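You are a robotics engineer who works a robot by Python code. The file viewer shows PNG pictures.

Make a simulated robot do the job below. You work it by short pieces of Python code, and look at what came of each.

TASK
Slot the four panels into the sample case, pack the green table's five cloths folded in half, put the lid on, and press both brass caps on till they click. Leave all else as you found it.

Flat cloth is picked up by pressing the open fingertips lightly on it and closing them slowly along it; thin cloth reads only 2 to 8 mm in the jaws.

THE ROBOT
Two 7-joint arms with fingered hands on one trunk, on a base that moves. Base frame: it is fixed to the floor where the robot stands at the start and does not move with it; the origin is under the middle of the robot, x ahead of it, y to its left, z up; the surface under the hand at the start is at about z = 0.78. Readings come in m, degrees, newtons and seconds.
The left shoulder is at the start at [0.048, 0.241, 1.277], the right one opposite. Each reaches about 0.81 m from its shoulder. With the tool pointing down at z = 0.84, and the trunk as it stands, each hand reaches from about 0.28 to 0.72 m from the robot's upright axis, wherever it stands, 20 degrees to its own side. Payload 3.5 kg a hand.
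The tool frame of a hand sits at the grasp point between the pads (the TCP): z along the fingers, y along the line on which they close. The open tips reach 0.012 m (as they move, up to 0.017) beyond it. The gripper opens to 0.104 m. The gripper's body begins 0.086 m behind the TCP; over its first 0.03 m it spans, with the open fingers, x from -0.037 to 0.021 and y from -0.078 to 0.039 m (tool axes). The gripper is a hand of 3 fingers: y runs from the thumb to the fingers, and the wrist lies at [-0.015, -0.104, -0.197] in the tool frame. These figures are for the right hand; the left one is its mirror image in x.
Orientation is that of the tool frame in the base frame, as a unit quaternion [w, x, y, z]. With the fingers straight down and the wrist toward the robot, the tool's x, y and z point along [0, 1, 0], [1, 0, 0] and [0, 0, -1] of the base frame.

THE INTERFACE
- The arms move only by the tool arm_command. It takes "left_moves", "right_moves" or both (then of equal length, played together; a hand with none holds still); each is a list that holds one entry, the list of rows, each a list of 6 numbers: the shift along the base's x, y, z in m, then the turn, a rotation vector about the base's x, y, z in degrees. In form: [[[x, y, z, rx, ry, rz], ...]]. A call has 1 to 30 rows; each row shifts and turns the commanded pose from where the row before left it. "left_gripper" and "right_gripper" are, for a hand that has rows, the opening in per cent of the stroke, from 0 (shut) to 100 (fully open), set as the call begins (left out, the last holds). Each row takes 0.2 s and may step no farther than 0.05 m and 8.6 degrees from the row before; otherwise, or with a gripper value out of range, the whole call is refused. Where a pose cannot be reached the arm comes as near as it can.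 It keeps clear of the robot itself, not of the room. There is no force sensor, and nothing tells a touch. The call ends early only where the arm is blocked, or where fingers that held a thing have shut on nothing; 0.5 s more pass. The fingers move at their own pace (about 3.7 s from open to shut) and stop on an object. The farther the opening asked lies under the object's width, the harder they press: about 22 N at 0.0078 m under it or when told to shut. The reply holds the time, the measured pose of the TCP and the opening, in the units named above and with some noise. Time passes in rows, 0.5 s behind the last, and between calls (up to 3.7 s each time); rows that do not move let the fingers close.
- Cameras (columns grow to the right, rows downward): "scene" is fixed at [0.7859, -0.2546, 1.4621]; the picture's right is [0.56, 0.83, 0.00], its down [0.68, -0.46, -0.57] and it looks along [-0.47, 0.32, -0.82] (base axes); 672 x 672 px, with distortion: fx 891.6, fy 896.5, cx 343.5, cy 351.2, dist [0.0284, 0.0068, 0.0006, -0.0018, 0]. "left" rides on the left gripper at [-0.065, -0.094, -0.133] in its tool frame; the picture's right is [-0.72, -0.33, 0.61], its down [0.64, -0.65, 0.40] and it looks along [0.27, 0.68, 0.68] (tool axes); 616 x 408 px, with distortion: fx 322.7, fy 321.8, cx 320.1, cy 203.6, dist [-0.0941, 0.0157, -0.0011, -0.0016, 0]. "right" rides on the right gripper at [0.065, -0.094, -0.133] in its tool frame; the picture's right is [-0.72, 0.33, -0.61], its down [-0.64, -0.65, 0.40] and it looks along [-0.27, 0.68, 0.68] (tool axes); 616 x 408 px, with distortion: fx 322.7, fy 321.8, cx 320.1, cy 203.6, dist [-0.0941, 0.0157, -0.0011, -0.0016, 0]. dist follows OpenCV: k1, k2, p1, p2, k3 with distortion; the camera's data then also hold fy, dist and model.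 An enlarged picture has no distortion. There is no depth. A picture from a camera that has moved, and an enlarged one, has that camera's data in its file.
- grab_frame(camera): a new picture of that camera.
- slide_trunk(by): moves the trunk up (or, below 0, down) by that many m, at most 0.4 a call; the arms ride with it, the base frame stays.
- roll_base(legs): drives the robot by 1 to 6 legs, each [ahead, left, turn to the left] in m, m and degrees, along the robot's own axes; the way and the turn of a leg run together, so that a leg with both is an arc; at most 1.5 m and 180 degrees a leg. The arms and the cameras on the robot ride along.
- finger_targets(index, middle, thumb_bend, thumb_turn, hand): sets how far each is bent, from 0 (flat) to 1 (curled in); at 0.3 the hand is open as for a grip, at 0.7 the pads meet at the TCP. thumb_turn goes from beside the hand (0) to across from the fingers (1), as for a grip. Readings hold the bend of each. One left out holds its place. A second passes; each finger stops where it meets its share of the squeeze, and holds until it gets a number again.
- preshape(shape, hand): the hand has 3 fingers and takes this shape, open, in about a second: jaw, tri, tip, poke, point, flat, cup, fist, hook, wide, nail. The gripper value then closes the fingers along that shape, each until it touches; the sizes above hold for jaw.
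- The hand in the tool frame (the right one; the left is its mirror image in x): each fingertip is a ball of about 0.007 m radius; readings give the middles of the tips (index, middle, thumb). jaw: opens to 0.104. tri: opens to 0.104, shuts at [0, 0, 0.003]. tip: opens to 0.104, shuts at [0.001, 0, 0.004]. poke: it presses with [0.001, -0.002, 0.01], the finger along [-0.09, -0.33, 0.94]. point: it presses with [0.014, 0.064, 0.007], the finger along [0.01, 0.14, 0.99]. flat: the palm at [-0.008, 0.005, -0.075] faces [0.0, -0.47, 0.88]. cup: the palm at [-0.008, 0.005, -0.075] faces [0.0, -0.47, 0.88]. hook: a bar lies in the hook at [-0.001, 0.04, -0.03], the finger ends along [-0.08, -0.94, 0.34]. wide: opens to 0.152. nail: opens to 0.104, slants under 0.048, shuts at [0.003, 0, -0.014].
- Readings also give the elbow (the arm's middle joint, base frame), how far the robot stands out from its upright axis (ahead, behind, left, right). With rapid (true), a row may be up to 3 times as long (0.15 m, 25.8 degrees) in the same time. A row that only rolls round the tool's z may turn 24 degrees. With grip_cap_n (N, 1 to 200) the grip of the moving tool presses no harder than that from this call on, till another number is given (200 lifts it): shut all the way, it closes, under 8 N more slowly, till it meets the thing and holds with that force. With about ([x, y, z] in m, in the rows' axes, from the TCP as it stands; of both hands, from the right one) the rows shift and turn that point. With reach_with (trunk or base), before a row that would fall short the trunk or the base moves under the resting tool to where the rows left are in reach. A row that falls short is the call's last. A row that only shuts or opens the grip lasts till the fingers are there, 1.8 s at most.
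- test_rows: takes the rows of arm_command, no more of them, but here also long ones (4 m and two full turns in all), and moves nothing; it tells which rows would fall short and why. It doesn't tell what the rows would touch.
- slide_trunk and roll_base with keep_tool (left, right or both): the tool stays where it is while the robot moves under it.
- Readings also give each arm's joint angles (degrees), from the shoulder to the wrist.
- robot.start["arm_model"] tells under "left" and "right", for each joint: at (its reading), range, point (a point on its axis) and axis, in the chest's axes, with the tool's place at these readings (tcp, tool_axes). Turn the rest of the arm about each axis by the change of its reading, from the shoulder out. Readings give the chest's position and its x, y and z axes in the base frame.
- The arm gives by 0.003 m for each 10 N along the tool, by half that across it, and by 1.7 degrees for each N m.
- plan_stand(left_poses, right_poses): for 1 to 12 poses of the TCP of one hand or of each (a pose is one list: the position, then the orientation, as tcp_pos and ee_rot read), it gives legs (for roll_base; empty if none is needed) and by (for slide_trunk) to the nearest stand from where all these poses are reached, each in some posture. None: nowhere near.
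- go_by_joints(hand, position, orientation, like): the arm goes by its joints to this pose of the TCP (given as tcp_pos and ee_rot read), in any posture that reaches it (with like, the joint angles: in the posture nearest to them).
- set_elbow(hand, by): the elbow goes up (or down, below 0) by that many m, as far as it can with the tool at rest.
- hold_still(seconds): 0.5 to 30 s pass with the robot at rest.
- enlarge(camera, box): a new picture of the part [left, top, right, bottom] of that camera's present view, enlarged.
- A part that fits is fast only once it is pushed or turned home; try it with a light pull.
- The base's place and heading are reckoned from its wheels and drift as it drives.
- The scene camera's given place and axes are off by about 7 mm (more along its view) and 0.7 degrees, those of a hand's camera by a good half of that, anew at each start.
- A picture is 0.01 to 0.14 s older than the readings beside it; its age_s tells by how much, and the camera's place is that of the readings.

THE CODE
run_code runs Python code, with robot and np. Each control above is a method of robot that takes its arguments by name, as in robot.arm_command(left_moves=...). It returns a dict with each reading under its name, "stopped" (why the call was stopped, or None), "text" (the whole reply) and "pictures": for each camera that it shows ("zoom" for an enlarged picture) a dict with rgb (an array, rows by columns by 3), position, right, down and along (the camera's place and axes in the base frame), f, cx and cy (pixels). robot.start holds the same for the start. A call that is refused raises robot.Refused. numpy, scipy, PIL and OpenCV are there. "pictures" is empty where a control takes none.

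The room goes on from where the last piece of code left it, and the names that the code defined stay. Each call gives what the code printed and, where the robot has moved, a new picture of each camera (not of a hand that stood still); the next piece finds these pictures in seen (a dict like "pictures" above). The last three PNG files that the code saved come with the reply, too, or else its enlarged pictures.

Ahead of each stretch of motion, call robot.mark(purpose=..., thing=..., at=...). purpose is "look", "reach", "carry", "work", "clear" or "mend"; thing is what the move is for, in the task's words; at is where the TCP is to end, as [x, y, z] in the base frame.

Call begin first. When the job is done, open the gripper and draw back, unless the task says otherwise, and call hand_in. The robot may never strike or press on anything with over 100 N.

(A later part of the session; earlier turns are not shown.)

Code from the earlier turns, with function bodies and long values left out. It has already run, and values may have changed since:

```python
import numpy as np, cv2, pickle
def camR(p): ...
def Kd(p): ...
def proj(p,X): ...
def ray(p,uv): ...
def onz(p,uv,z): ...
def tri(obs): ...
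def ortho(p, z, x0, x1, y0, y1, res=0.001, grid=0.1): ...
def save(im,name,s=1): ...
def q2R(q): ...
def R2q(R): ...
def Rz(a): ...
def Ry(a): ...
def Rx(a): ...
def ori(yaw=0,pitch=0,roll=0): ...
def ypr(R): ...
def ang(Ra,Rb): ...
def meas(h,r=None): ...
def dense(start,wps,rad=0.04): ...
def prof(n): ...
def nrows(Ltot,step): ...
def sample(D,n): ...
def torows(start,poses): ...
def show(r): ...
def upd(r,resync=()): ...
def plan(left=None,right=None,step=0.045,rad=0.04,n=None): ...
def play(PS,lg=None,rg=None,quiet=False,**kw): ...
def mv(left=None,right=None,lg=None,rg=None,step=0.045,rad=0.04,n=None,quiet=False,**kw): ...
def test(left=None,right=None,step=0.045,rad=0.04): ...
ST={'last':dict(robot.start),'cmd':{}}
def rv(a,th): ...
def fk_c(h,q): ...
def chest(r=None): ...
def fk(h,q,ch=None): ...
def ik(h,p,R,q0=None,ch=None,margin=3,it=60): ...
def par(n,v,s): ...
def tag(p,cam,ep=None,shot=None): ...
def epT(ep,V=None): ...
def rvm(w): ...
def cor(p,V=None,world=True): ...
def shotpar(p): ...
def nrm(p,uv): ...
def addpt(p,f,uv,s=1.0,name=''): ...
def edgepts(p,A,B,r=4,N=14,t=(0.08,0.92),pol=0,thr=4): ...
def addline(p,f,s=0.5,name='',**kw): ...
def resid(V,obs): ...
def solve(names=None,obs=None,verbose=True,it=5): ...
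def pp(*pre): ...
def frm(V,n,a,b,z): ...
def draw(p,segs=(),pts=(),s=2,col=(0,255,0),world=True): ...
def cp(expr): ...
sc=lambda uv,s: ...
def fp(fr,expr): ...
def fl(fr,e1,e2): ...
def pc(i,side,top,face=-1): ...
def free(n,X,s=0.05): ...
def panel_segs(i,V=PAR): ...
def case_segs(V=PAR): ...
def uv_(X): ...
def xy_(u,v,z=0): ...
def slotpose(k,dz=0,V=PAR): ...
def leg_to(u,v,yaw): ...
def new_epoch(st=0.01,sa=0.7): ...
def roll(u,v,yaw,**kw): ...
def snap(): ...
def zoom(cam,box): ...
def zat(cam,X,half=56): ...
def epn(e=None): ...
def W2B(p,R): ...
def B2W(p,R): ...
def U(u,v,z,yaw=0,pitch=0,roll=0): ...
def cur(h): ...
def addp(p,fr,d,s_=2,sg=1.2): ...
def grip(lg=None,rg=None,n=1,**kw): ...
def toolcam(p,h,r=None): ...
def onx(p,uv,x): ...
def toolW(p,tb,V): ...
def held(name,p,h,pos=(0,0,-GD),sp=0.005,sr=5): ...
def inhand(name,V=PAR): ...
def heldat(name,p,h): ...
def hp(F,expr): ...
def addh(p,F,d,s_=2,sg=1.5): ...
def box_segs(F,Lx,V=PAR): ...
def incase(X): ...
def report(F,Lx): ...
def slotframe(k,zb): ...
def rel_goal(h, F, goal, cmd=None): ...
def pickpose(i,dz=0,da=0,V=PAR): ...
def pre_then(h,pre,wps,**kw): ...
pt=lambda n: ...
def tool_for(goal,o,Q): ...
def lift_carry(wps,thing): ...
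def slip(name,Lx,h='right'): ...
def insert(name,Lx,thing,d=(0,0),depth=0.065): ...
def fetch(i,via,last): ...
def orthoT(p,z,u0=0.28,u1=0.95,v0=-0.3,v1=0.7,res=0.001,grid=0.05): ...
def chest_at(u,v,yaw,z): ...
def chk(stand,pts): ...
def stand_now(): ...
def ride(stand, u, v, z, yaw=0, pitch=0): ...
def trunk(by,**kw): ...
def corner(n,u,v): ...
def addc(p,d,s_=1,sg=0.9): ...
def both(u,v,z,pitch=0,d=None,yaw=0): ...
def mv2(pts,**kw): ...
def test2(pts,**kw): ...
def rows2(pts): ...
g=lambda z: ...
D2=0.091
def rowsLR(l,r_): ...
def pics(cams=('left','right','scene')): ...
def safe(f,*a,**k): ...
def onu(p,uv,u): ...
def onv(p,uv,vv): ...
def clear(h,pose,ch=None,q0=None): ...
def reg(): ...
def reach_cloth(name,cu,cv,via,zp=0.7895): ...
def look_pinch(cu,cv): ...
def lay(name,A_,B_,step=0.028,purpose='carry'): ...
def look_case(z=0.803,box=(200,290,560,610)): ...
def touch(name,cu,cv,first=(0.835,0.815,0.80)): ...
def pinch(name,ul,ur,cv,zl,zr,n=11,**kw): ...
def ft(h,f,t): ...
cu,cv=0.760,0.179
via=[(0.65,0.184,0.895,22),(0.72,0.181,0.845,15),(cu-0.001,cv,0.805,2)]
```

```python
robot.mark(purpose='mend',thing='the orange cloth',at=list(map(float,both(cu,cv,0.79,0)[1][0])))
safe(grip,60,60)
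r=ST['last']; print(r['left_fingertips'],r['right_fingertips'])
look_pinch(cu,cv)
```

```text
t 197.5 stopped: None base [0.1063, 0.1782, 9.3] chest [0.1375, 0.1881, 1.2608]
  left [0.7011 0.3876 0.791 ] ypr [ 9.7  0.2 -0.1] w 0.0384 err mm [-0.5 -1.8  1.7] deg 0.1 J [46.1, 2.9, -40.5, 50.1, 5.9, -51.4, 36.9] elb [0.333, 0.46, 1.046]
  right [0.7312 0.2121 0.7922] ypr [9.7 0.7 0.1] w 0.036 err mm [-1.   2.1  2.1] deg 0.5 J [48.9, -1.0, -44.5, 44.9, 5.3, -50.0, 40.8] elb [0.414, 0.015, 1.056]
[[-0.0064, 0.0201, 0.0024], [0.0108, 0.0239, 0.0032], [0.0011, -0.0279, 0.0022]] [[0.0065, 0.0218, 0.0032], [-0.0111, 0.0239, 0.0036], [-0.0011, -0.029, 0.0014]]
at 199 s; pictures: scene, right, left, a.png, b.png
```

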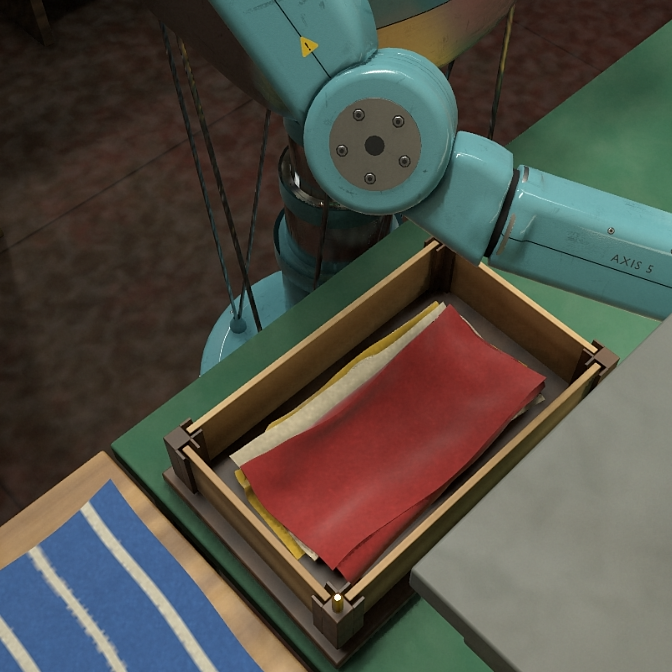

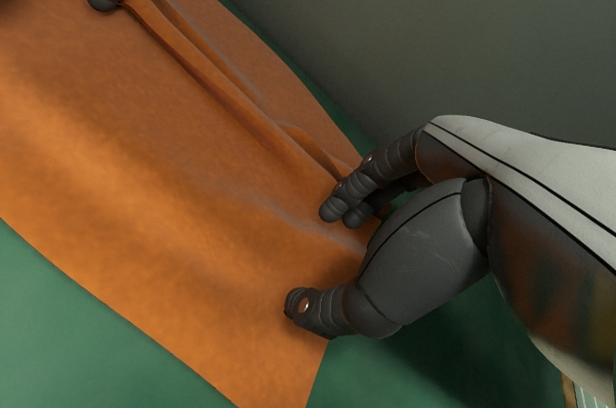

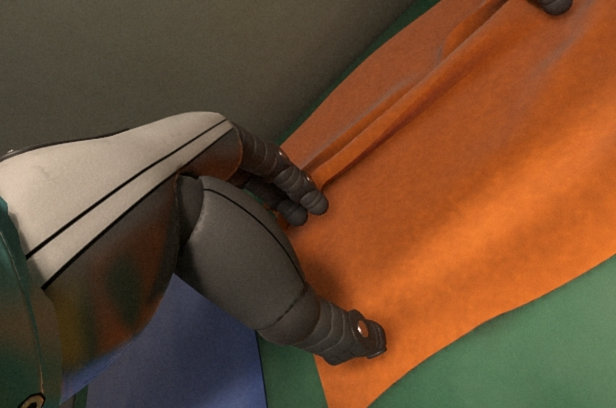

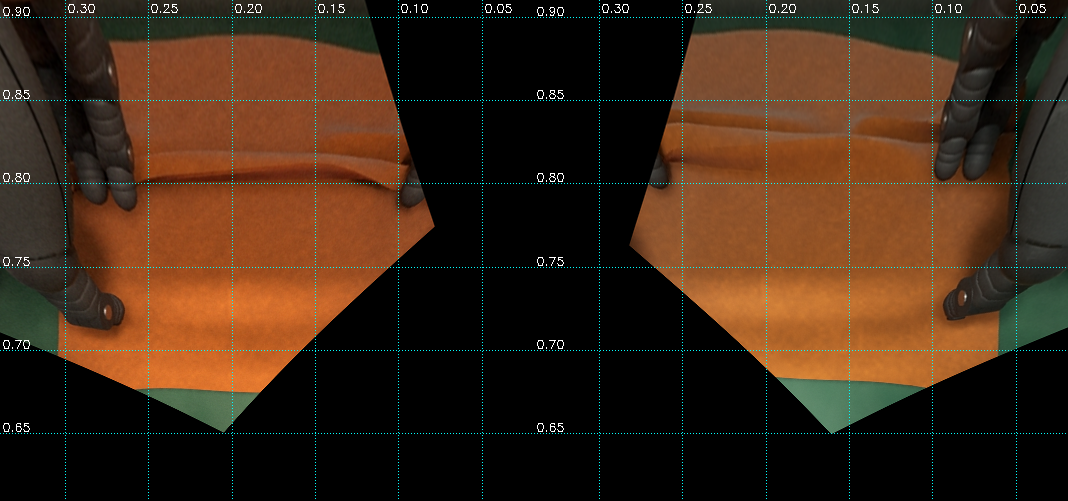

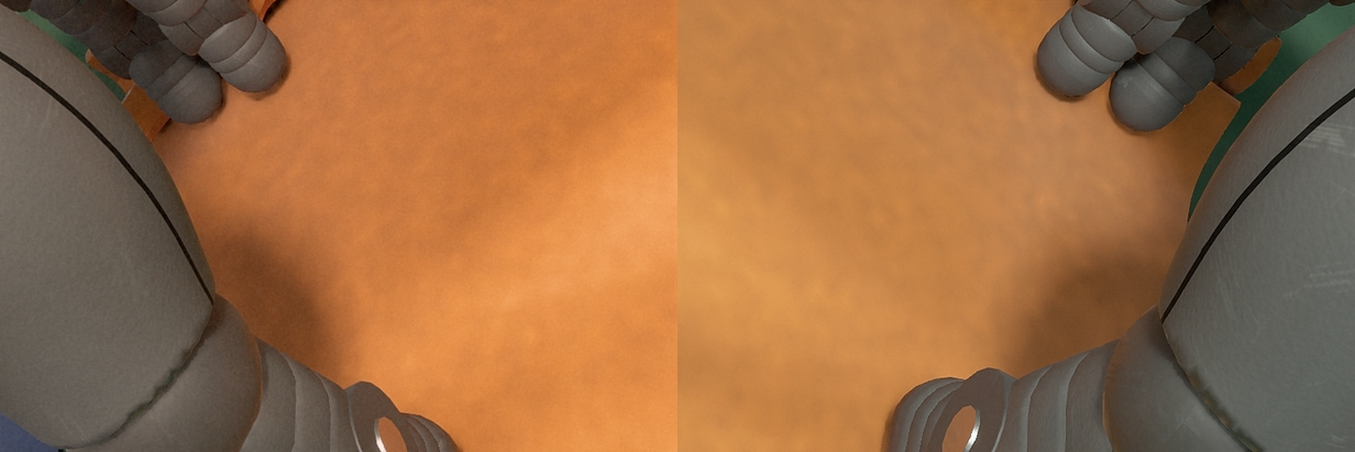

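```python
P=pics(('left','right'))
a=orthoT(P['left'],0.784,0.62,0.92,0.02,0.34,0.0005); b=orthoT(P['right'],0.784,0.62,0.92,0.02,0.34,0.0005)
save(np.hstack([a,b]),'a.png')
zl=zoom('left',(220,0,616,260)); zr=zoom('right',(0,0,396,260))
save(zl['rgb'],'b.png',1.6); save(zr['rgb'],'c.png',1.6)
```

```text
at 200 s; pictures: a.png, b.png, c.png
```

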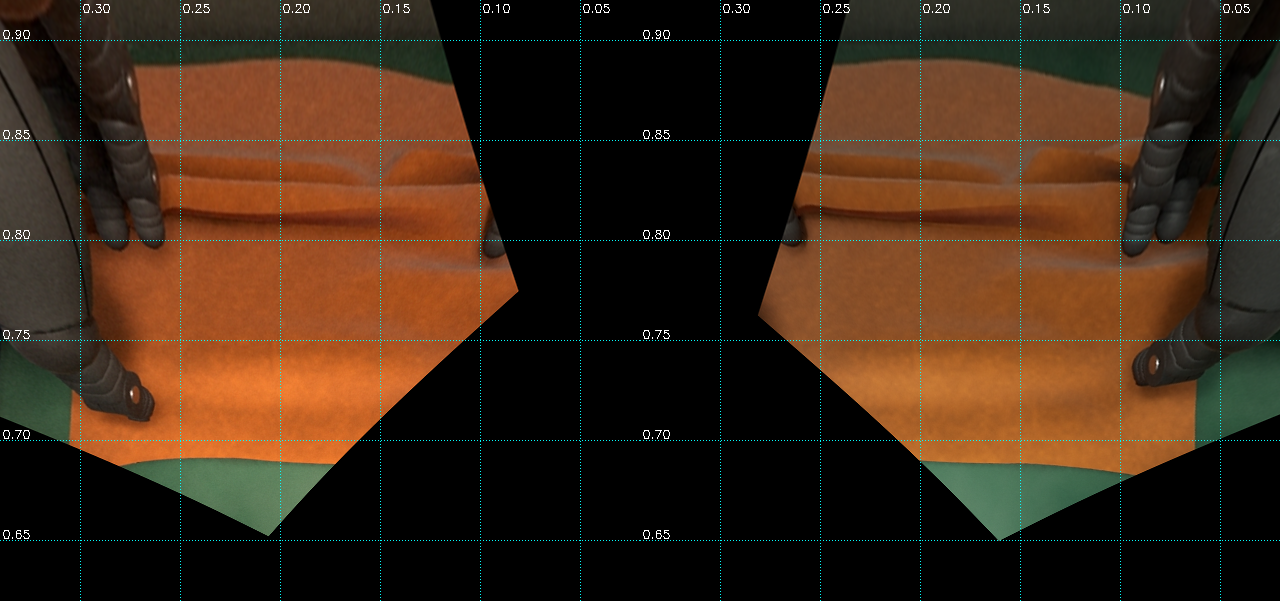

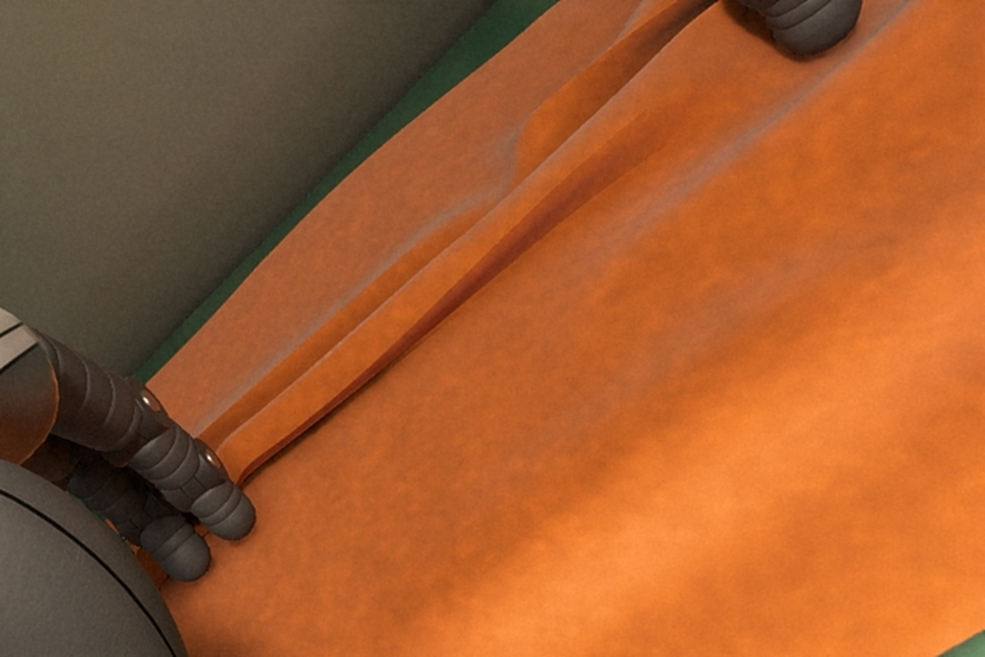

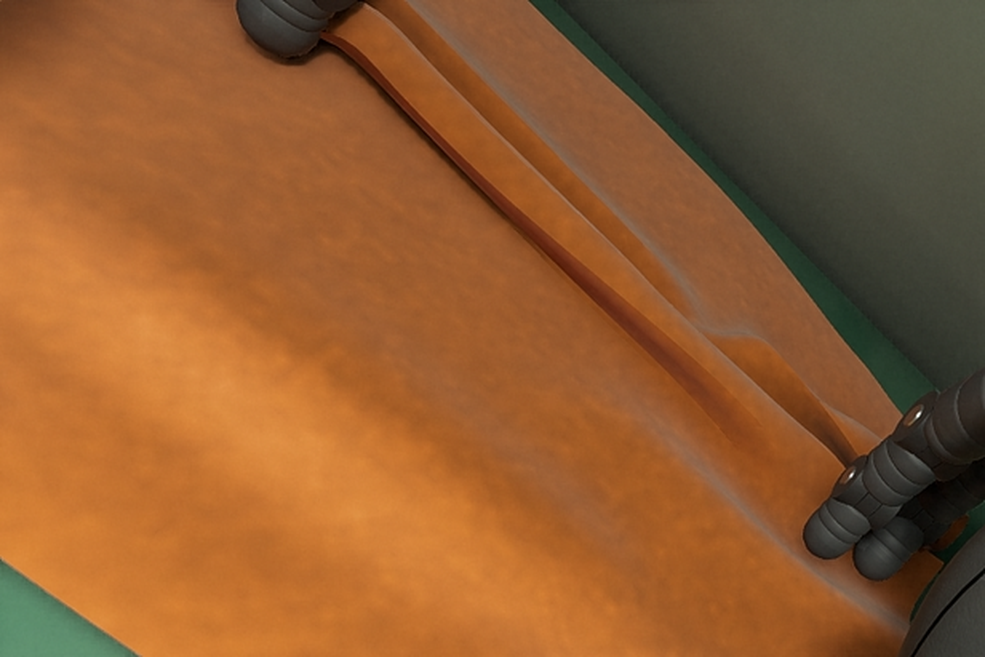

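```python
du=[0.004,0.013,0.026,0.040,0.054,0.065,0.072,0.074]
L=[(cu-d,cv+D2+0.008*d/0.074,0.7895,0,0.2) for d in du]
R=[(cu-d,cv-D2+0.008*d/0.074,0.7903,0,0.2) for d in du]
robot.mark(purpose='mend',thing='the orange cloth',at=list(map(float,U(*R[-1])[0])))
safe(play,rowsLR(L,R))
r=ST['last']; print(r['left_fingertips'],r['right_fingertips'])
P=pics(('left','right'))
a=orthoT(P['left'],0.783,0.58,0.92,0.02,0.34,0.0005); b=orthoT(P['right'],0.783,0.58,0.92,0.02,0.34,0.0005)
save(np.hstack([a,b]),'a.png')
```

```text
t 202.2 stopped: None base [0.1064, 0.1782, 9.3] chest [0.139, 0.1881, 1.2609]
  left [0.6298 0.3855 0.7916] ypr [9.7 0.5 0.1] w 0.0623 err mm [2.5 0.6 2.1] deg 0.3 J [32.0, 11.4, -40.4, 77.8, 1.5, -62.7, 41.2] elb [0.267, 0.494, 1.0021]
  right [0.6598 0.2063 0.7922] ypr [9.5 0.6 0. ] w 0.0521 err mm [1.9 0.9 1.9] deg 0.4 J [35.4, 6.2, -45.6, 72.8, -0.9, -63.2, 46.2] elb [0.367, -0.031, 1.009]
[[-0.0055, 0.039, 0.0039], [0.0109, 0.0393, 0.0045], [0.0, -0.0399, 0.0031]] [[0.0054, 0.0344, 0.0041], [-0.0111, 0.0405, 0.0038], [-0.0002, -0.0229, 0.0018]]
at 202 s; pictures: scene, right, left, a.png
```

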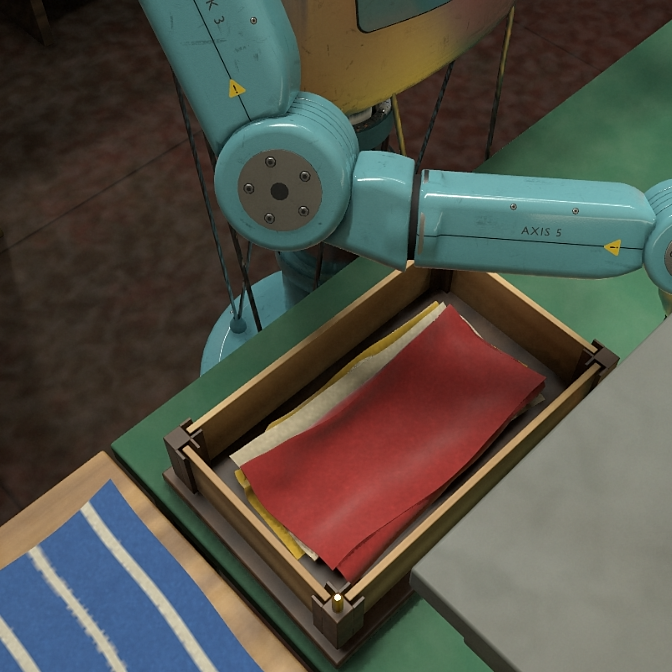

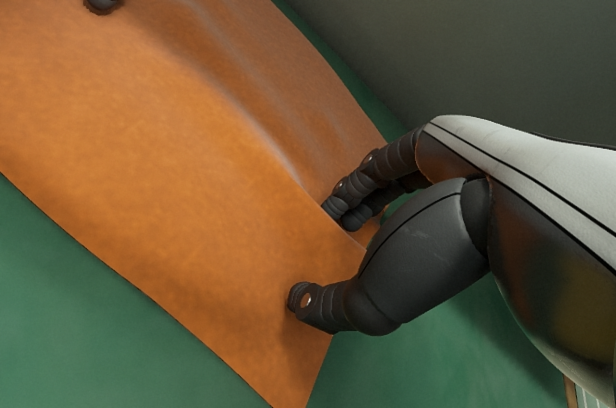

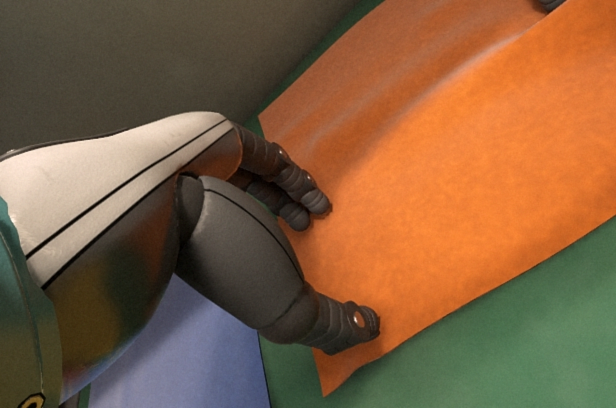

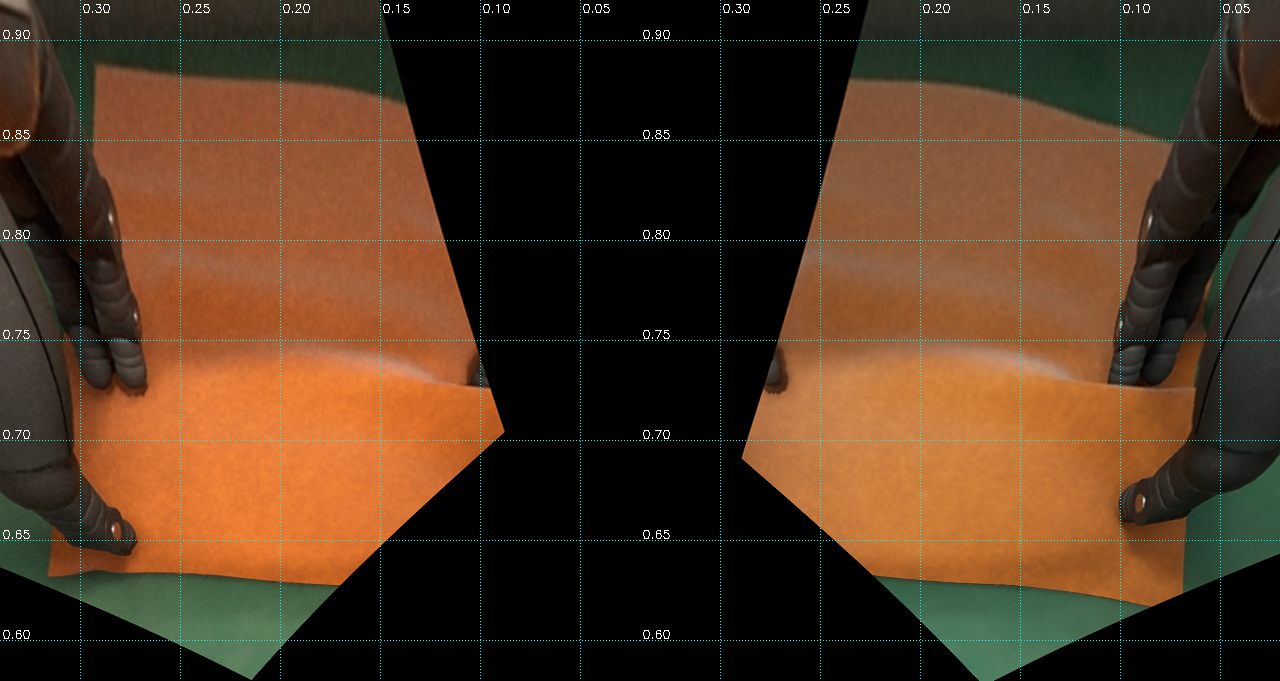

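```python
L=[(0.686,0.278,0.797,0,0.2),(0.690,0.277,0.806,0,0.2),(0.712,0.274,0.811,0,0.2),(0.742,0.272,0.810,0,0.2),(0.758,0.271,0.805,0,0.2)]
R=[(0.686,0.096,0.797,0,0.2),(0.689,0.095,0.806,0,0.2),(0.703,0.093,0.811,0,0.2),(0.723,0.091,0.810,0,0.2),(0.733,0.090,0.805,0,0.2)]
robot.mark(purpose='mend',thing='the orange cloth',at=list(map(float,U(*R[-1])[0])))
safe(play,rowsLR(L,R),55,55)
r=ST['last']; print(r['left_fingertips'],r['right_fingertips'])
P=pics(('left','right'))
a=orthoT(P['left'],0.783,0.58,0.92,0.02,0.34,0.0005); b=orthoT(P['right'],0.783,0.58,0.92,0.02,0.34,0.0005)
save(np.hstack([a,b]),'a.png')
```

```text
t 203.2 stopped: stopped in row 4 (left hand): the held thing left the tool; the commanded pose is now the measured one base [0.1064, 0.1782, 9.3] chest [0.1397, 0.1881, 1.2604]
  left [0.6564 0.3861 0.8089] ypr [ 9.7 -0.1  0.2] w 0.0561 err mm [-43.   -3.9   3.9] deg 0.4 J [37.5, 9.7, -40.8, 72.8, 4.6, -63.4, 39.7] elb [0.292, 0.49, 1.017]
  right [0.6773 0.2055 0.8096] ypr [ 9.5  0.3 -0. ] w 0.0573 err mm [-27.9  -1.9   4.6] deg 0.2 J [38.4, 5.8, -44.4, 71.5, 1.6, -64.6, 43.8] elb [0.38, -0.027, 1.018]
stopped: stopped in row 4 (left hand): the held thing left the tool; the commanded pose is now the measured one
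[[-0.005, 0.0347, 0.0045], [0.0109, 0.0345, 0.0029], [-0.0001, -0.0365, 0.0025]] [[0.0065, 0.0364, 0.0041], [-0.0103, 0.0363, 0.0037], [-0.0004, -0.0364, 0.003]]
at 203 s; pictures: scene, right, left, a.png
```

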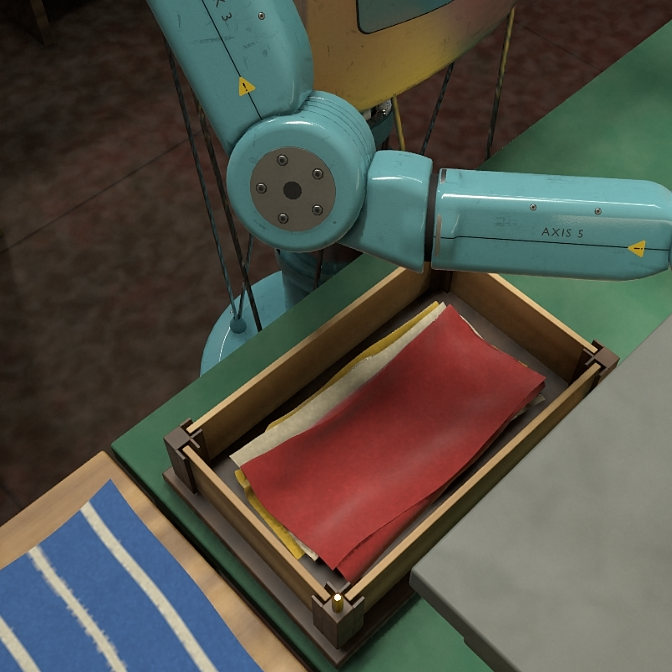

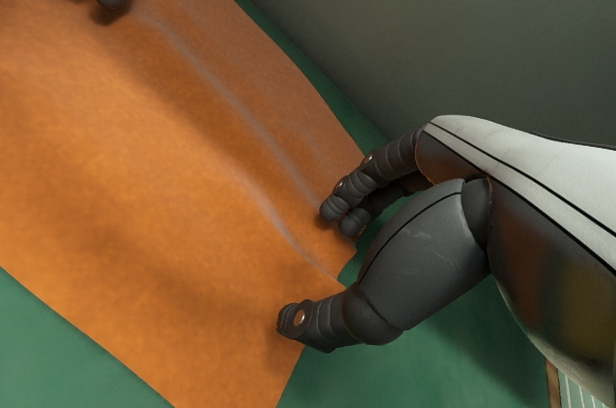

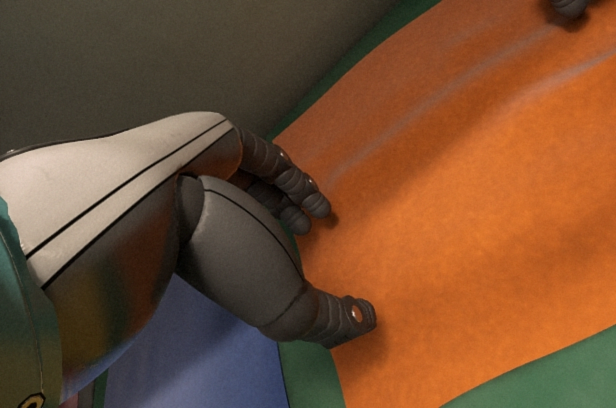

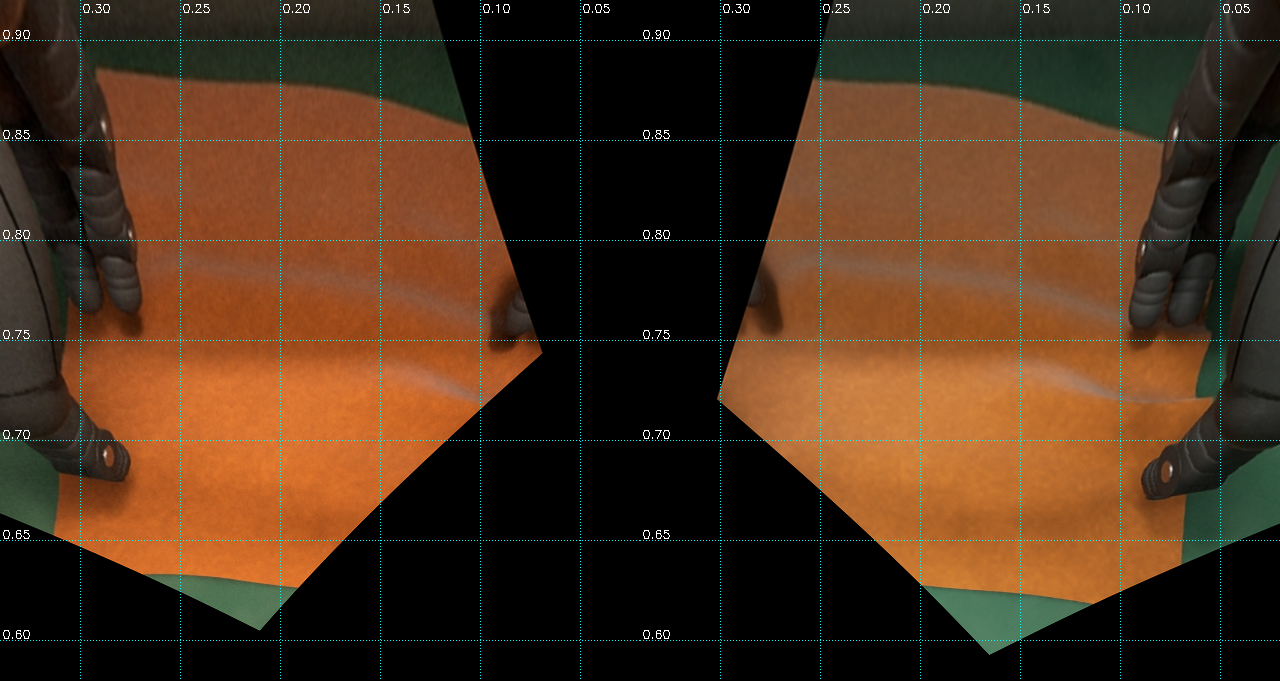

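```python
print(cur('left'),cur('right'))
for h in ['left','right']:
    print(h,np.round(meas(h)[0]-ST['cmd'][h][0],4))
L=[(0.738,0.273,0.809,-1,0.1),(0.755,0.271,0.803,-2,0.1),(0.758,0.271,0.797,-2,0.1),(0.758,0.271,0.7925,-2,0.1),(0.758,0.271,0.7895,-2,0.1)]
R=[(0.722,0.091,0.809,-3,0.1),(0.732,0.090,0.804,-6,0.1),(0.7335,0.090,0.798,-7,0.1),(0.7335,0.090,0.793,-7,0.1),(0.7335,0.090,0.7903,-7,0.1)]
robot.mark(purpose='reach',thing='the orange cloth',at=list(map(float,U(*R[-1])[0])))
if max(np.abs(meas(h)[0]-ST['cmd'][h][0]).max() for h in ['left','right'])<0.003:
    safe(play,rowsLR(L,R),55,42)
    r=ST['last']; print(r['left_fingertips'],r['right_fingertips'])
    look_pinch(0.745,0.18)
```

```text
(array([0.7149, 0.2743, 0.8089]), array([-0.0182, -0.1479,  0.1751])) (array([0.7052, 0.0928, 0.8096]), array([-0.1799,  0.3231, -0.0268]))
left [0. 0. 0.]
right [0. 0. 0.]
t 204.6 stopped: None base [0.1063, 0.1782, 9.3] chest [0.1385, 0.1881, 1.2606]
  left [0.6996 0.3901 0.7913] ypr [ 7.5  0.4 -0.1] w 0.0564 err mm [0.2 0.1 1.8] deg 0.3 J [45.5, 4.2, -40.5, 51.9, 7.8, -51.1, 34.2] elb [0.329, 0.466, 1.043]
  right [0.7056 0.2077 0.7927] ypr [2.6 0.  0.2] w 0.0431 err mm [-0.1  0.2  2.4] deg 0.2 J [43.1, -0.1, -42.7, 55.9, -2.5, -59.5, 49.4] elb [0.3939, 0.006, 1.034]
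[[-0.005, 0.0347, 0.0045], [0.0109, 0.0345, 0.0029], [-0.0001, -0.0365, 0.0025]] [[0.0054, 0.0291, 0.0037], [-0.0118, 0.0284, 0.0044], [0.0001, -0.0289, 0.0031]]
at 205 s; pictures: scene, right, left, a.png, b.png
```

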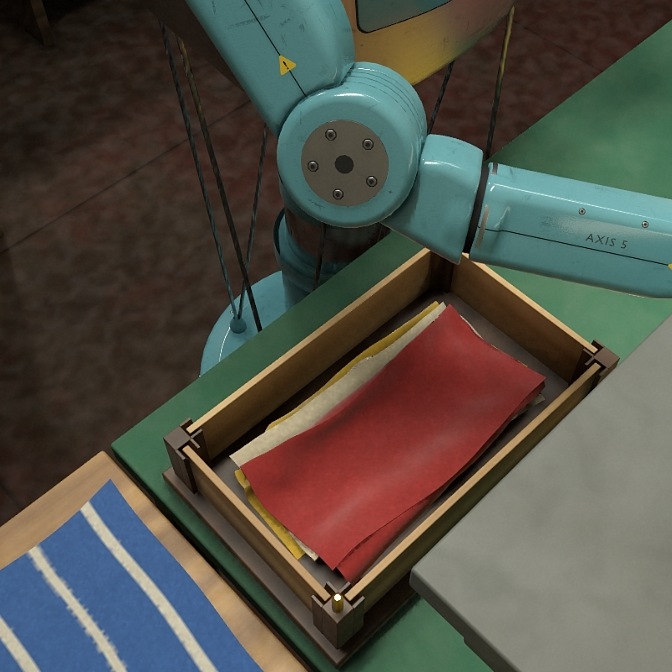

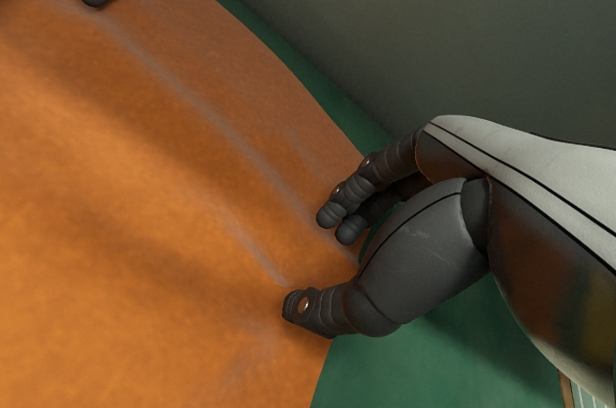

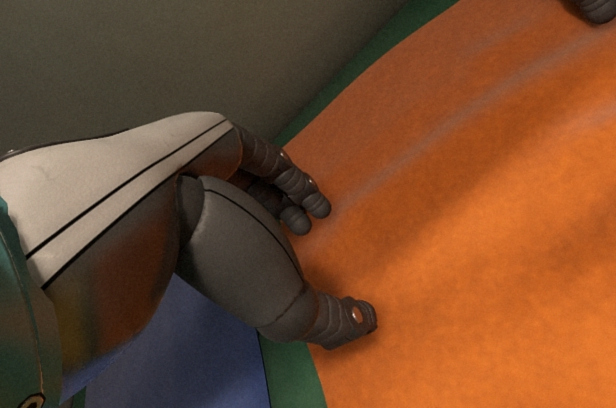

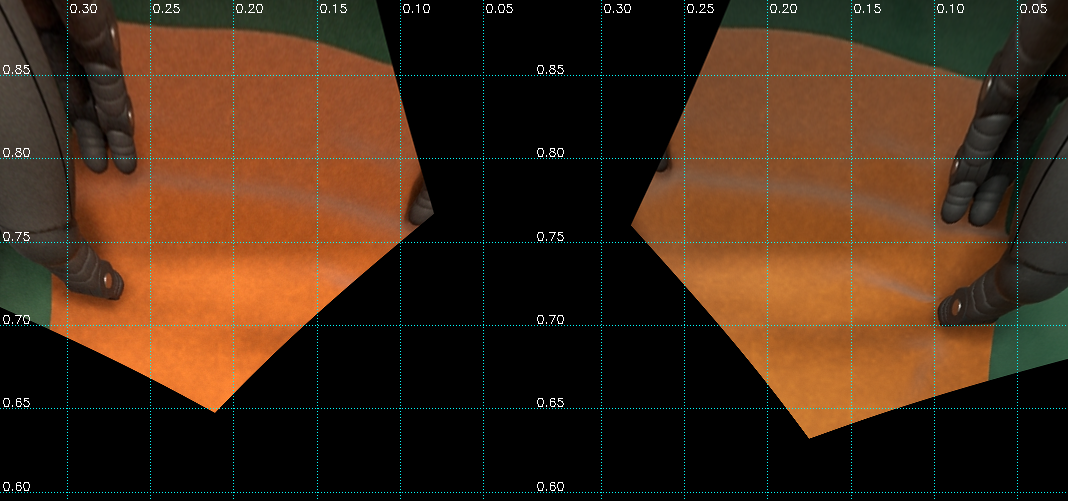

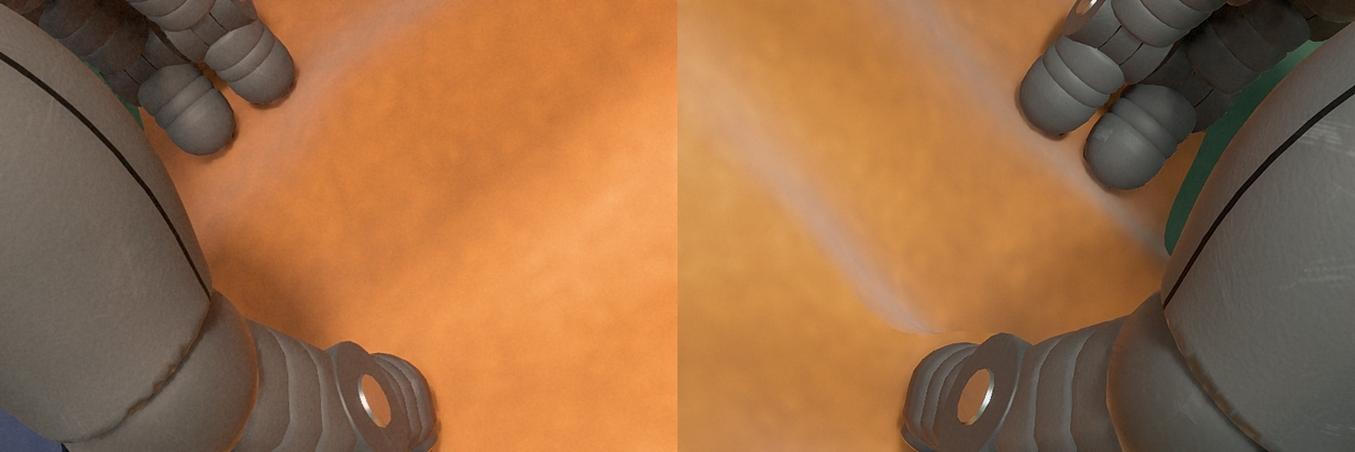

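```python
robot.mark(purpose='work',thing='the orange cloth',at=list(map(float,U(*R[-1])[0])))
ft('left',0.60,0.60); ft('right',0.62,0.62)
look_pinch(0.745,0.18)
```

```text
left t 205.7 None w 0.0291 [0.59, 0.6, 0.59, 1.0] [[-0.0059, 0.0214, 0.0036], [0.0104, 0.0215, 0.0039], [-0.0014, -0.0226, 0.0034]] ez 2.3
right t 206.6 None w 0.0223 [0.62, 0.59, 0.61, 1.0] [[0.0059, 0.0177, 0.0043], [-0.0121, 0.0198, 0.0055], [0.0003, -0.0187, 0.0029]] ez 2.9
at 207 s; pictures: scene, right, left, a.png, b.png
```

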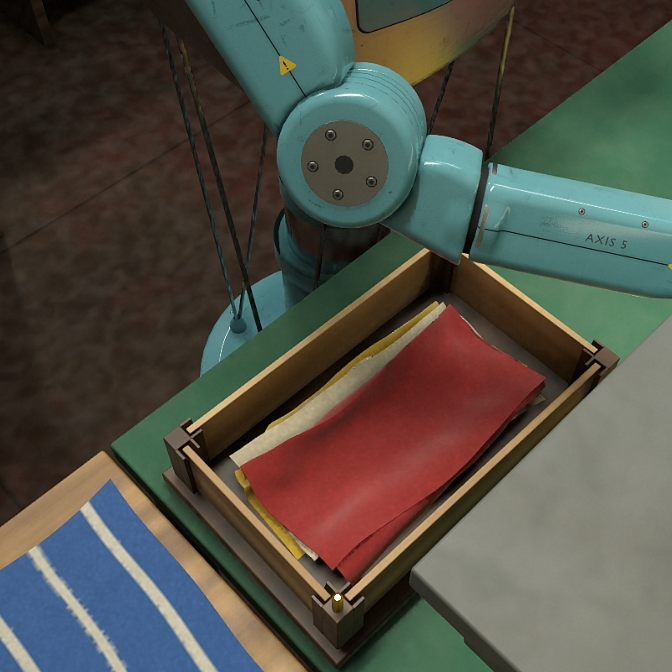

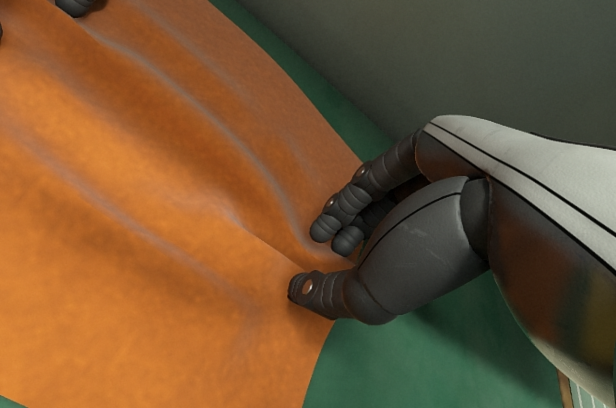

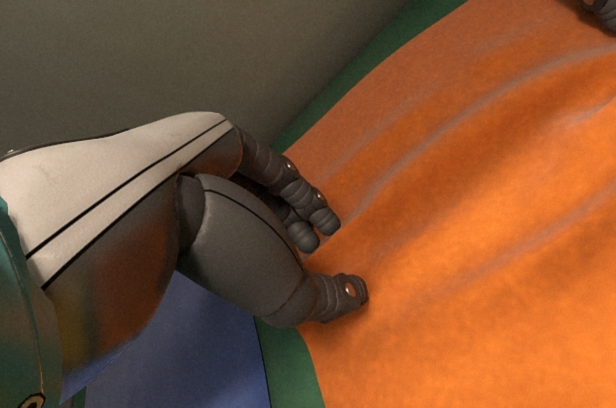

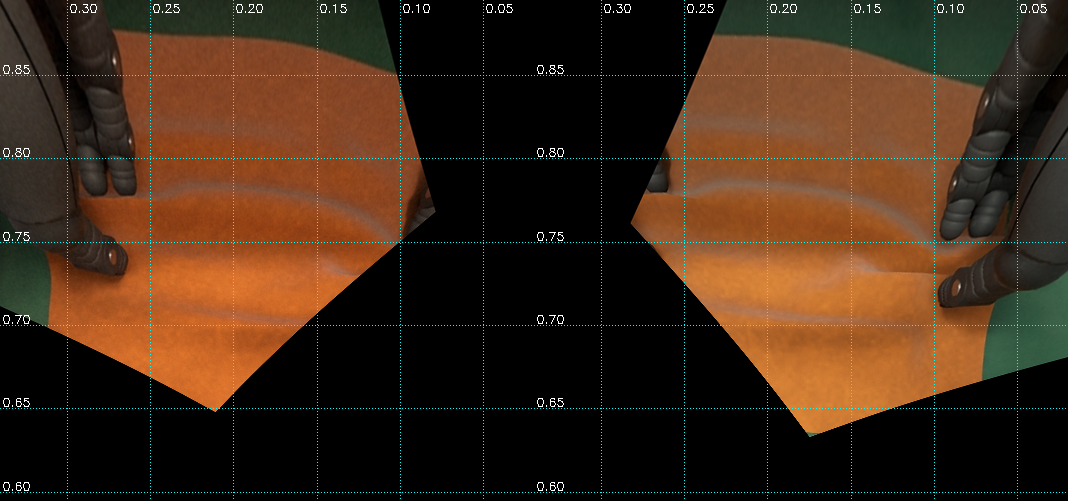

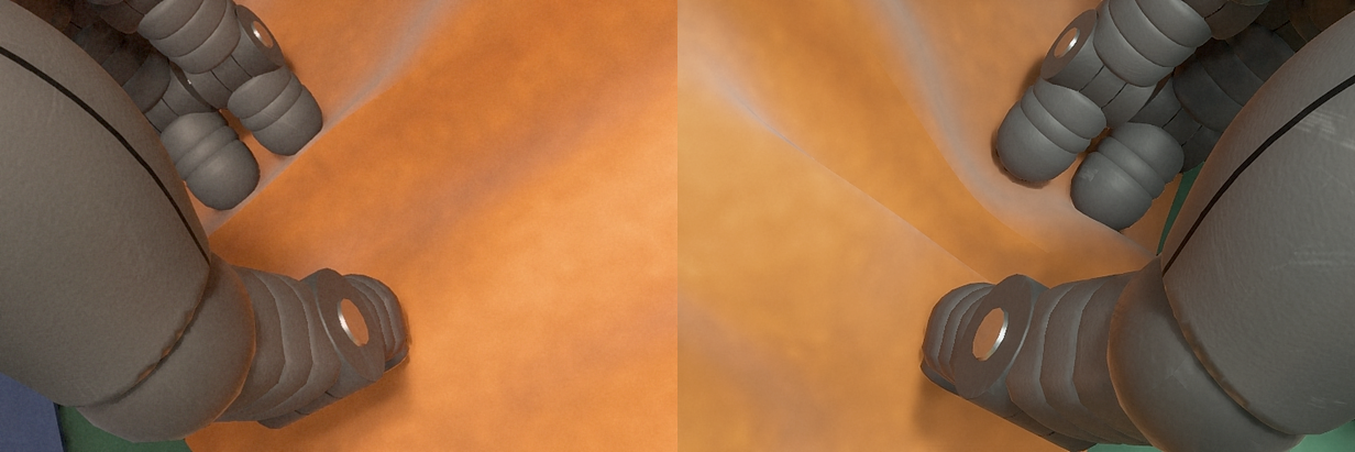

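```python
ft('left',0.60,0.74); ft('right',0.62,0.73)
look_pinch(0.745,0.18)
```

```text
left t 207.6 None w 0.0053 [0.6, 0.6, 0.75, 1.0] [[-0.0059, 0.0199, 0.0043], [0.0109, 0.0197, 0.0041], [-0.0043, -0.0005, 0.0009]] ez 2.0
right t 208.4 None w 0.0053 [0.62, 0.61, 0.74, 1.0] [[0.0061, 0.0166, 0.0043], [-0.0109, 0.0174, 0.0036], [0.0024, -0.0033, 0.0003]] ez 2.3
at 208 s; pictures: scene, right, left, a.png, b.png
```

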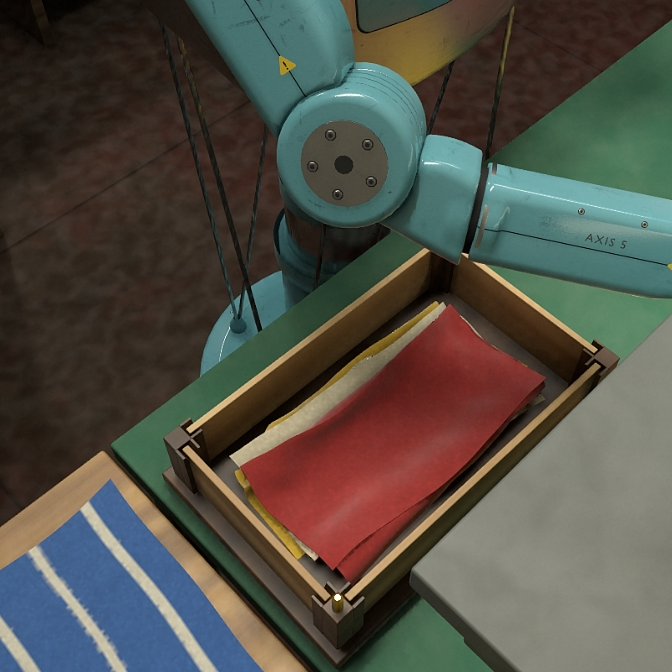

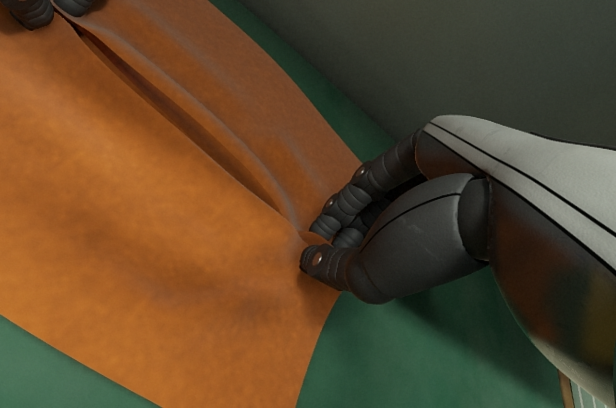

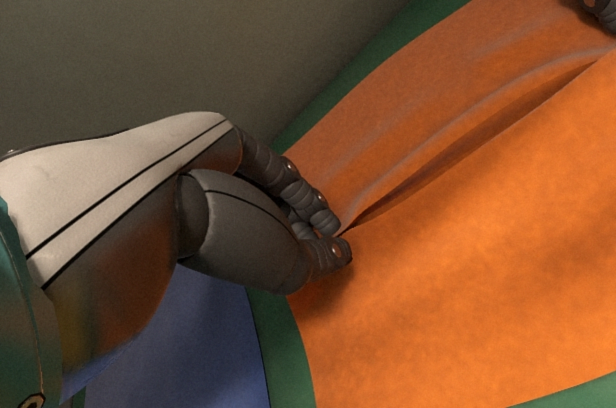

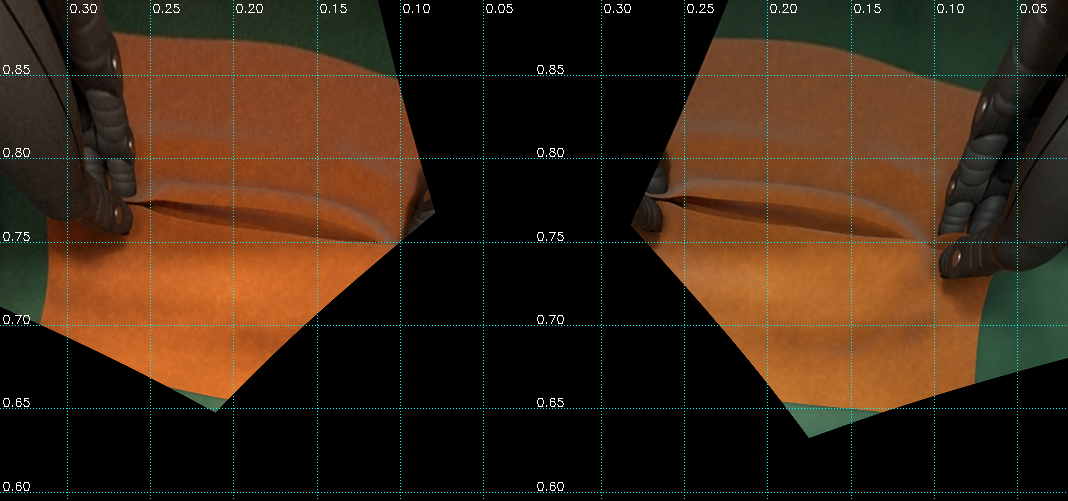

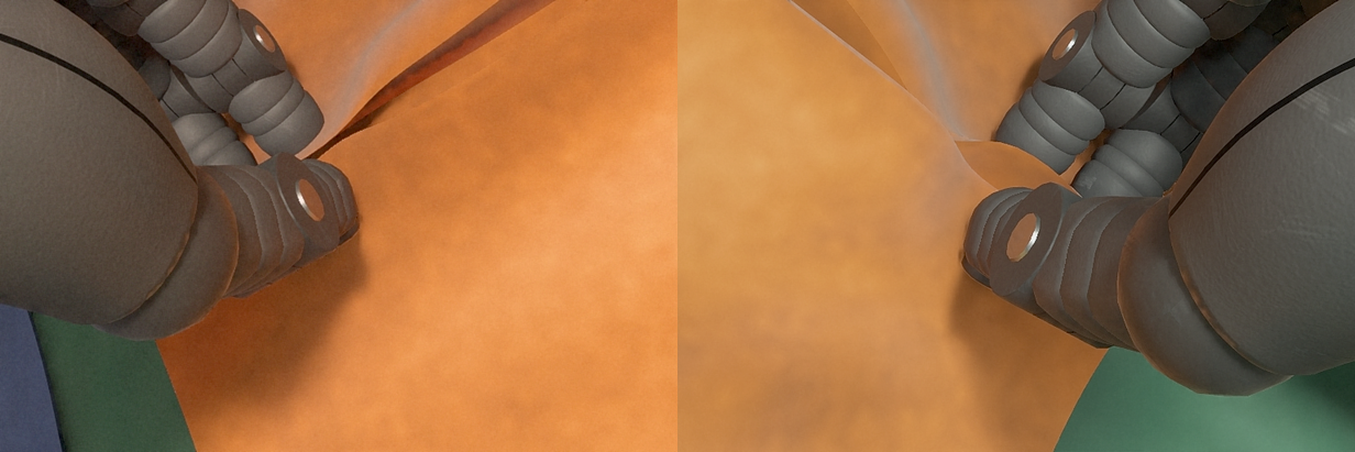

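```python
ft('left',0.70,0.75); ft('right',0.71,0.74)
look_pinch(0.745,0.18)
```

```text
left t 209.3 None w 0.0012 [0.63, 0.68, 0.73, 1.0] [[-0.0067, 0.0131, 0.0062], [0.0104, 0.009, 0.0059], [-0.0054, -0.0023, 0.0004]] ez 3.3
right t 210.4 None w 0.0 [0.66, 0.7, 0.72, 1.0] [[0.0058, 0.0114, 0.0043], [-0.0114, 0.0081, 0.0024], [0.0024, -0.0033, 0.0003]] ez 2.6
at 210 s; pictures: scene, right, left, a.png, b.png
```

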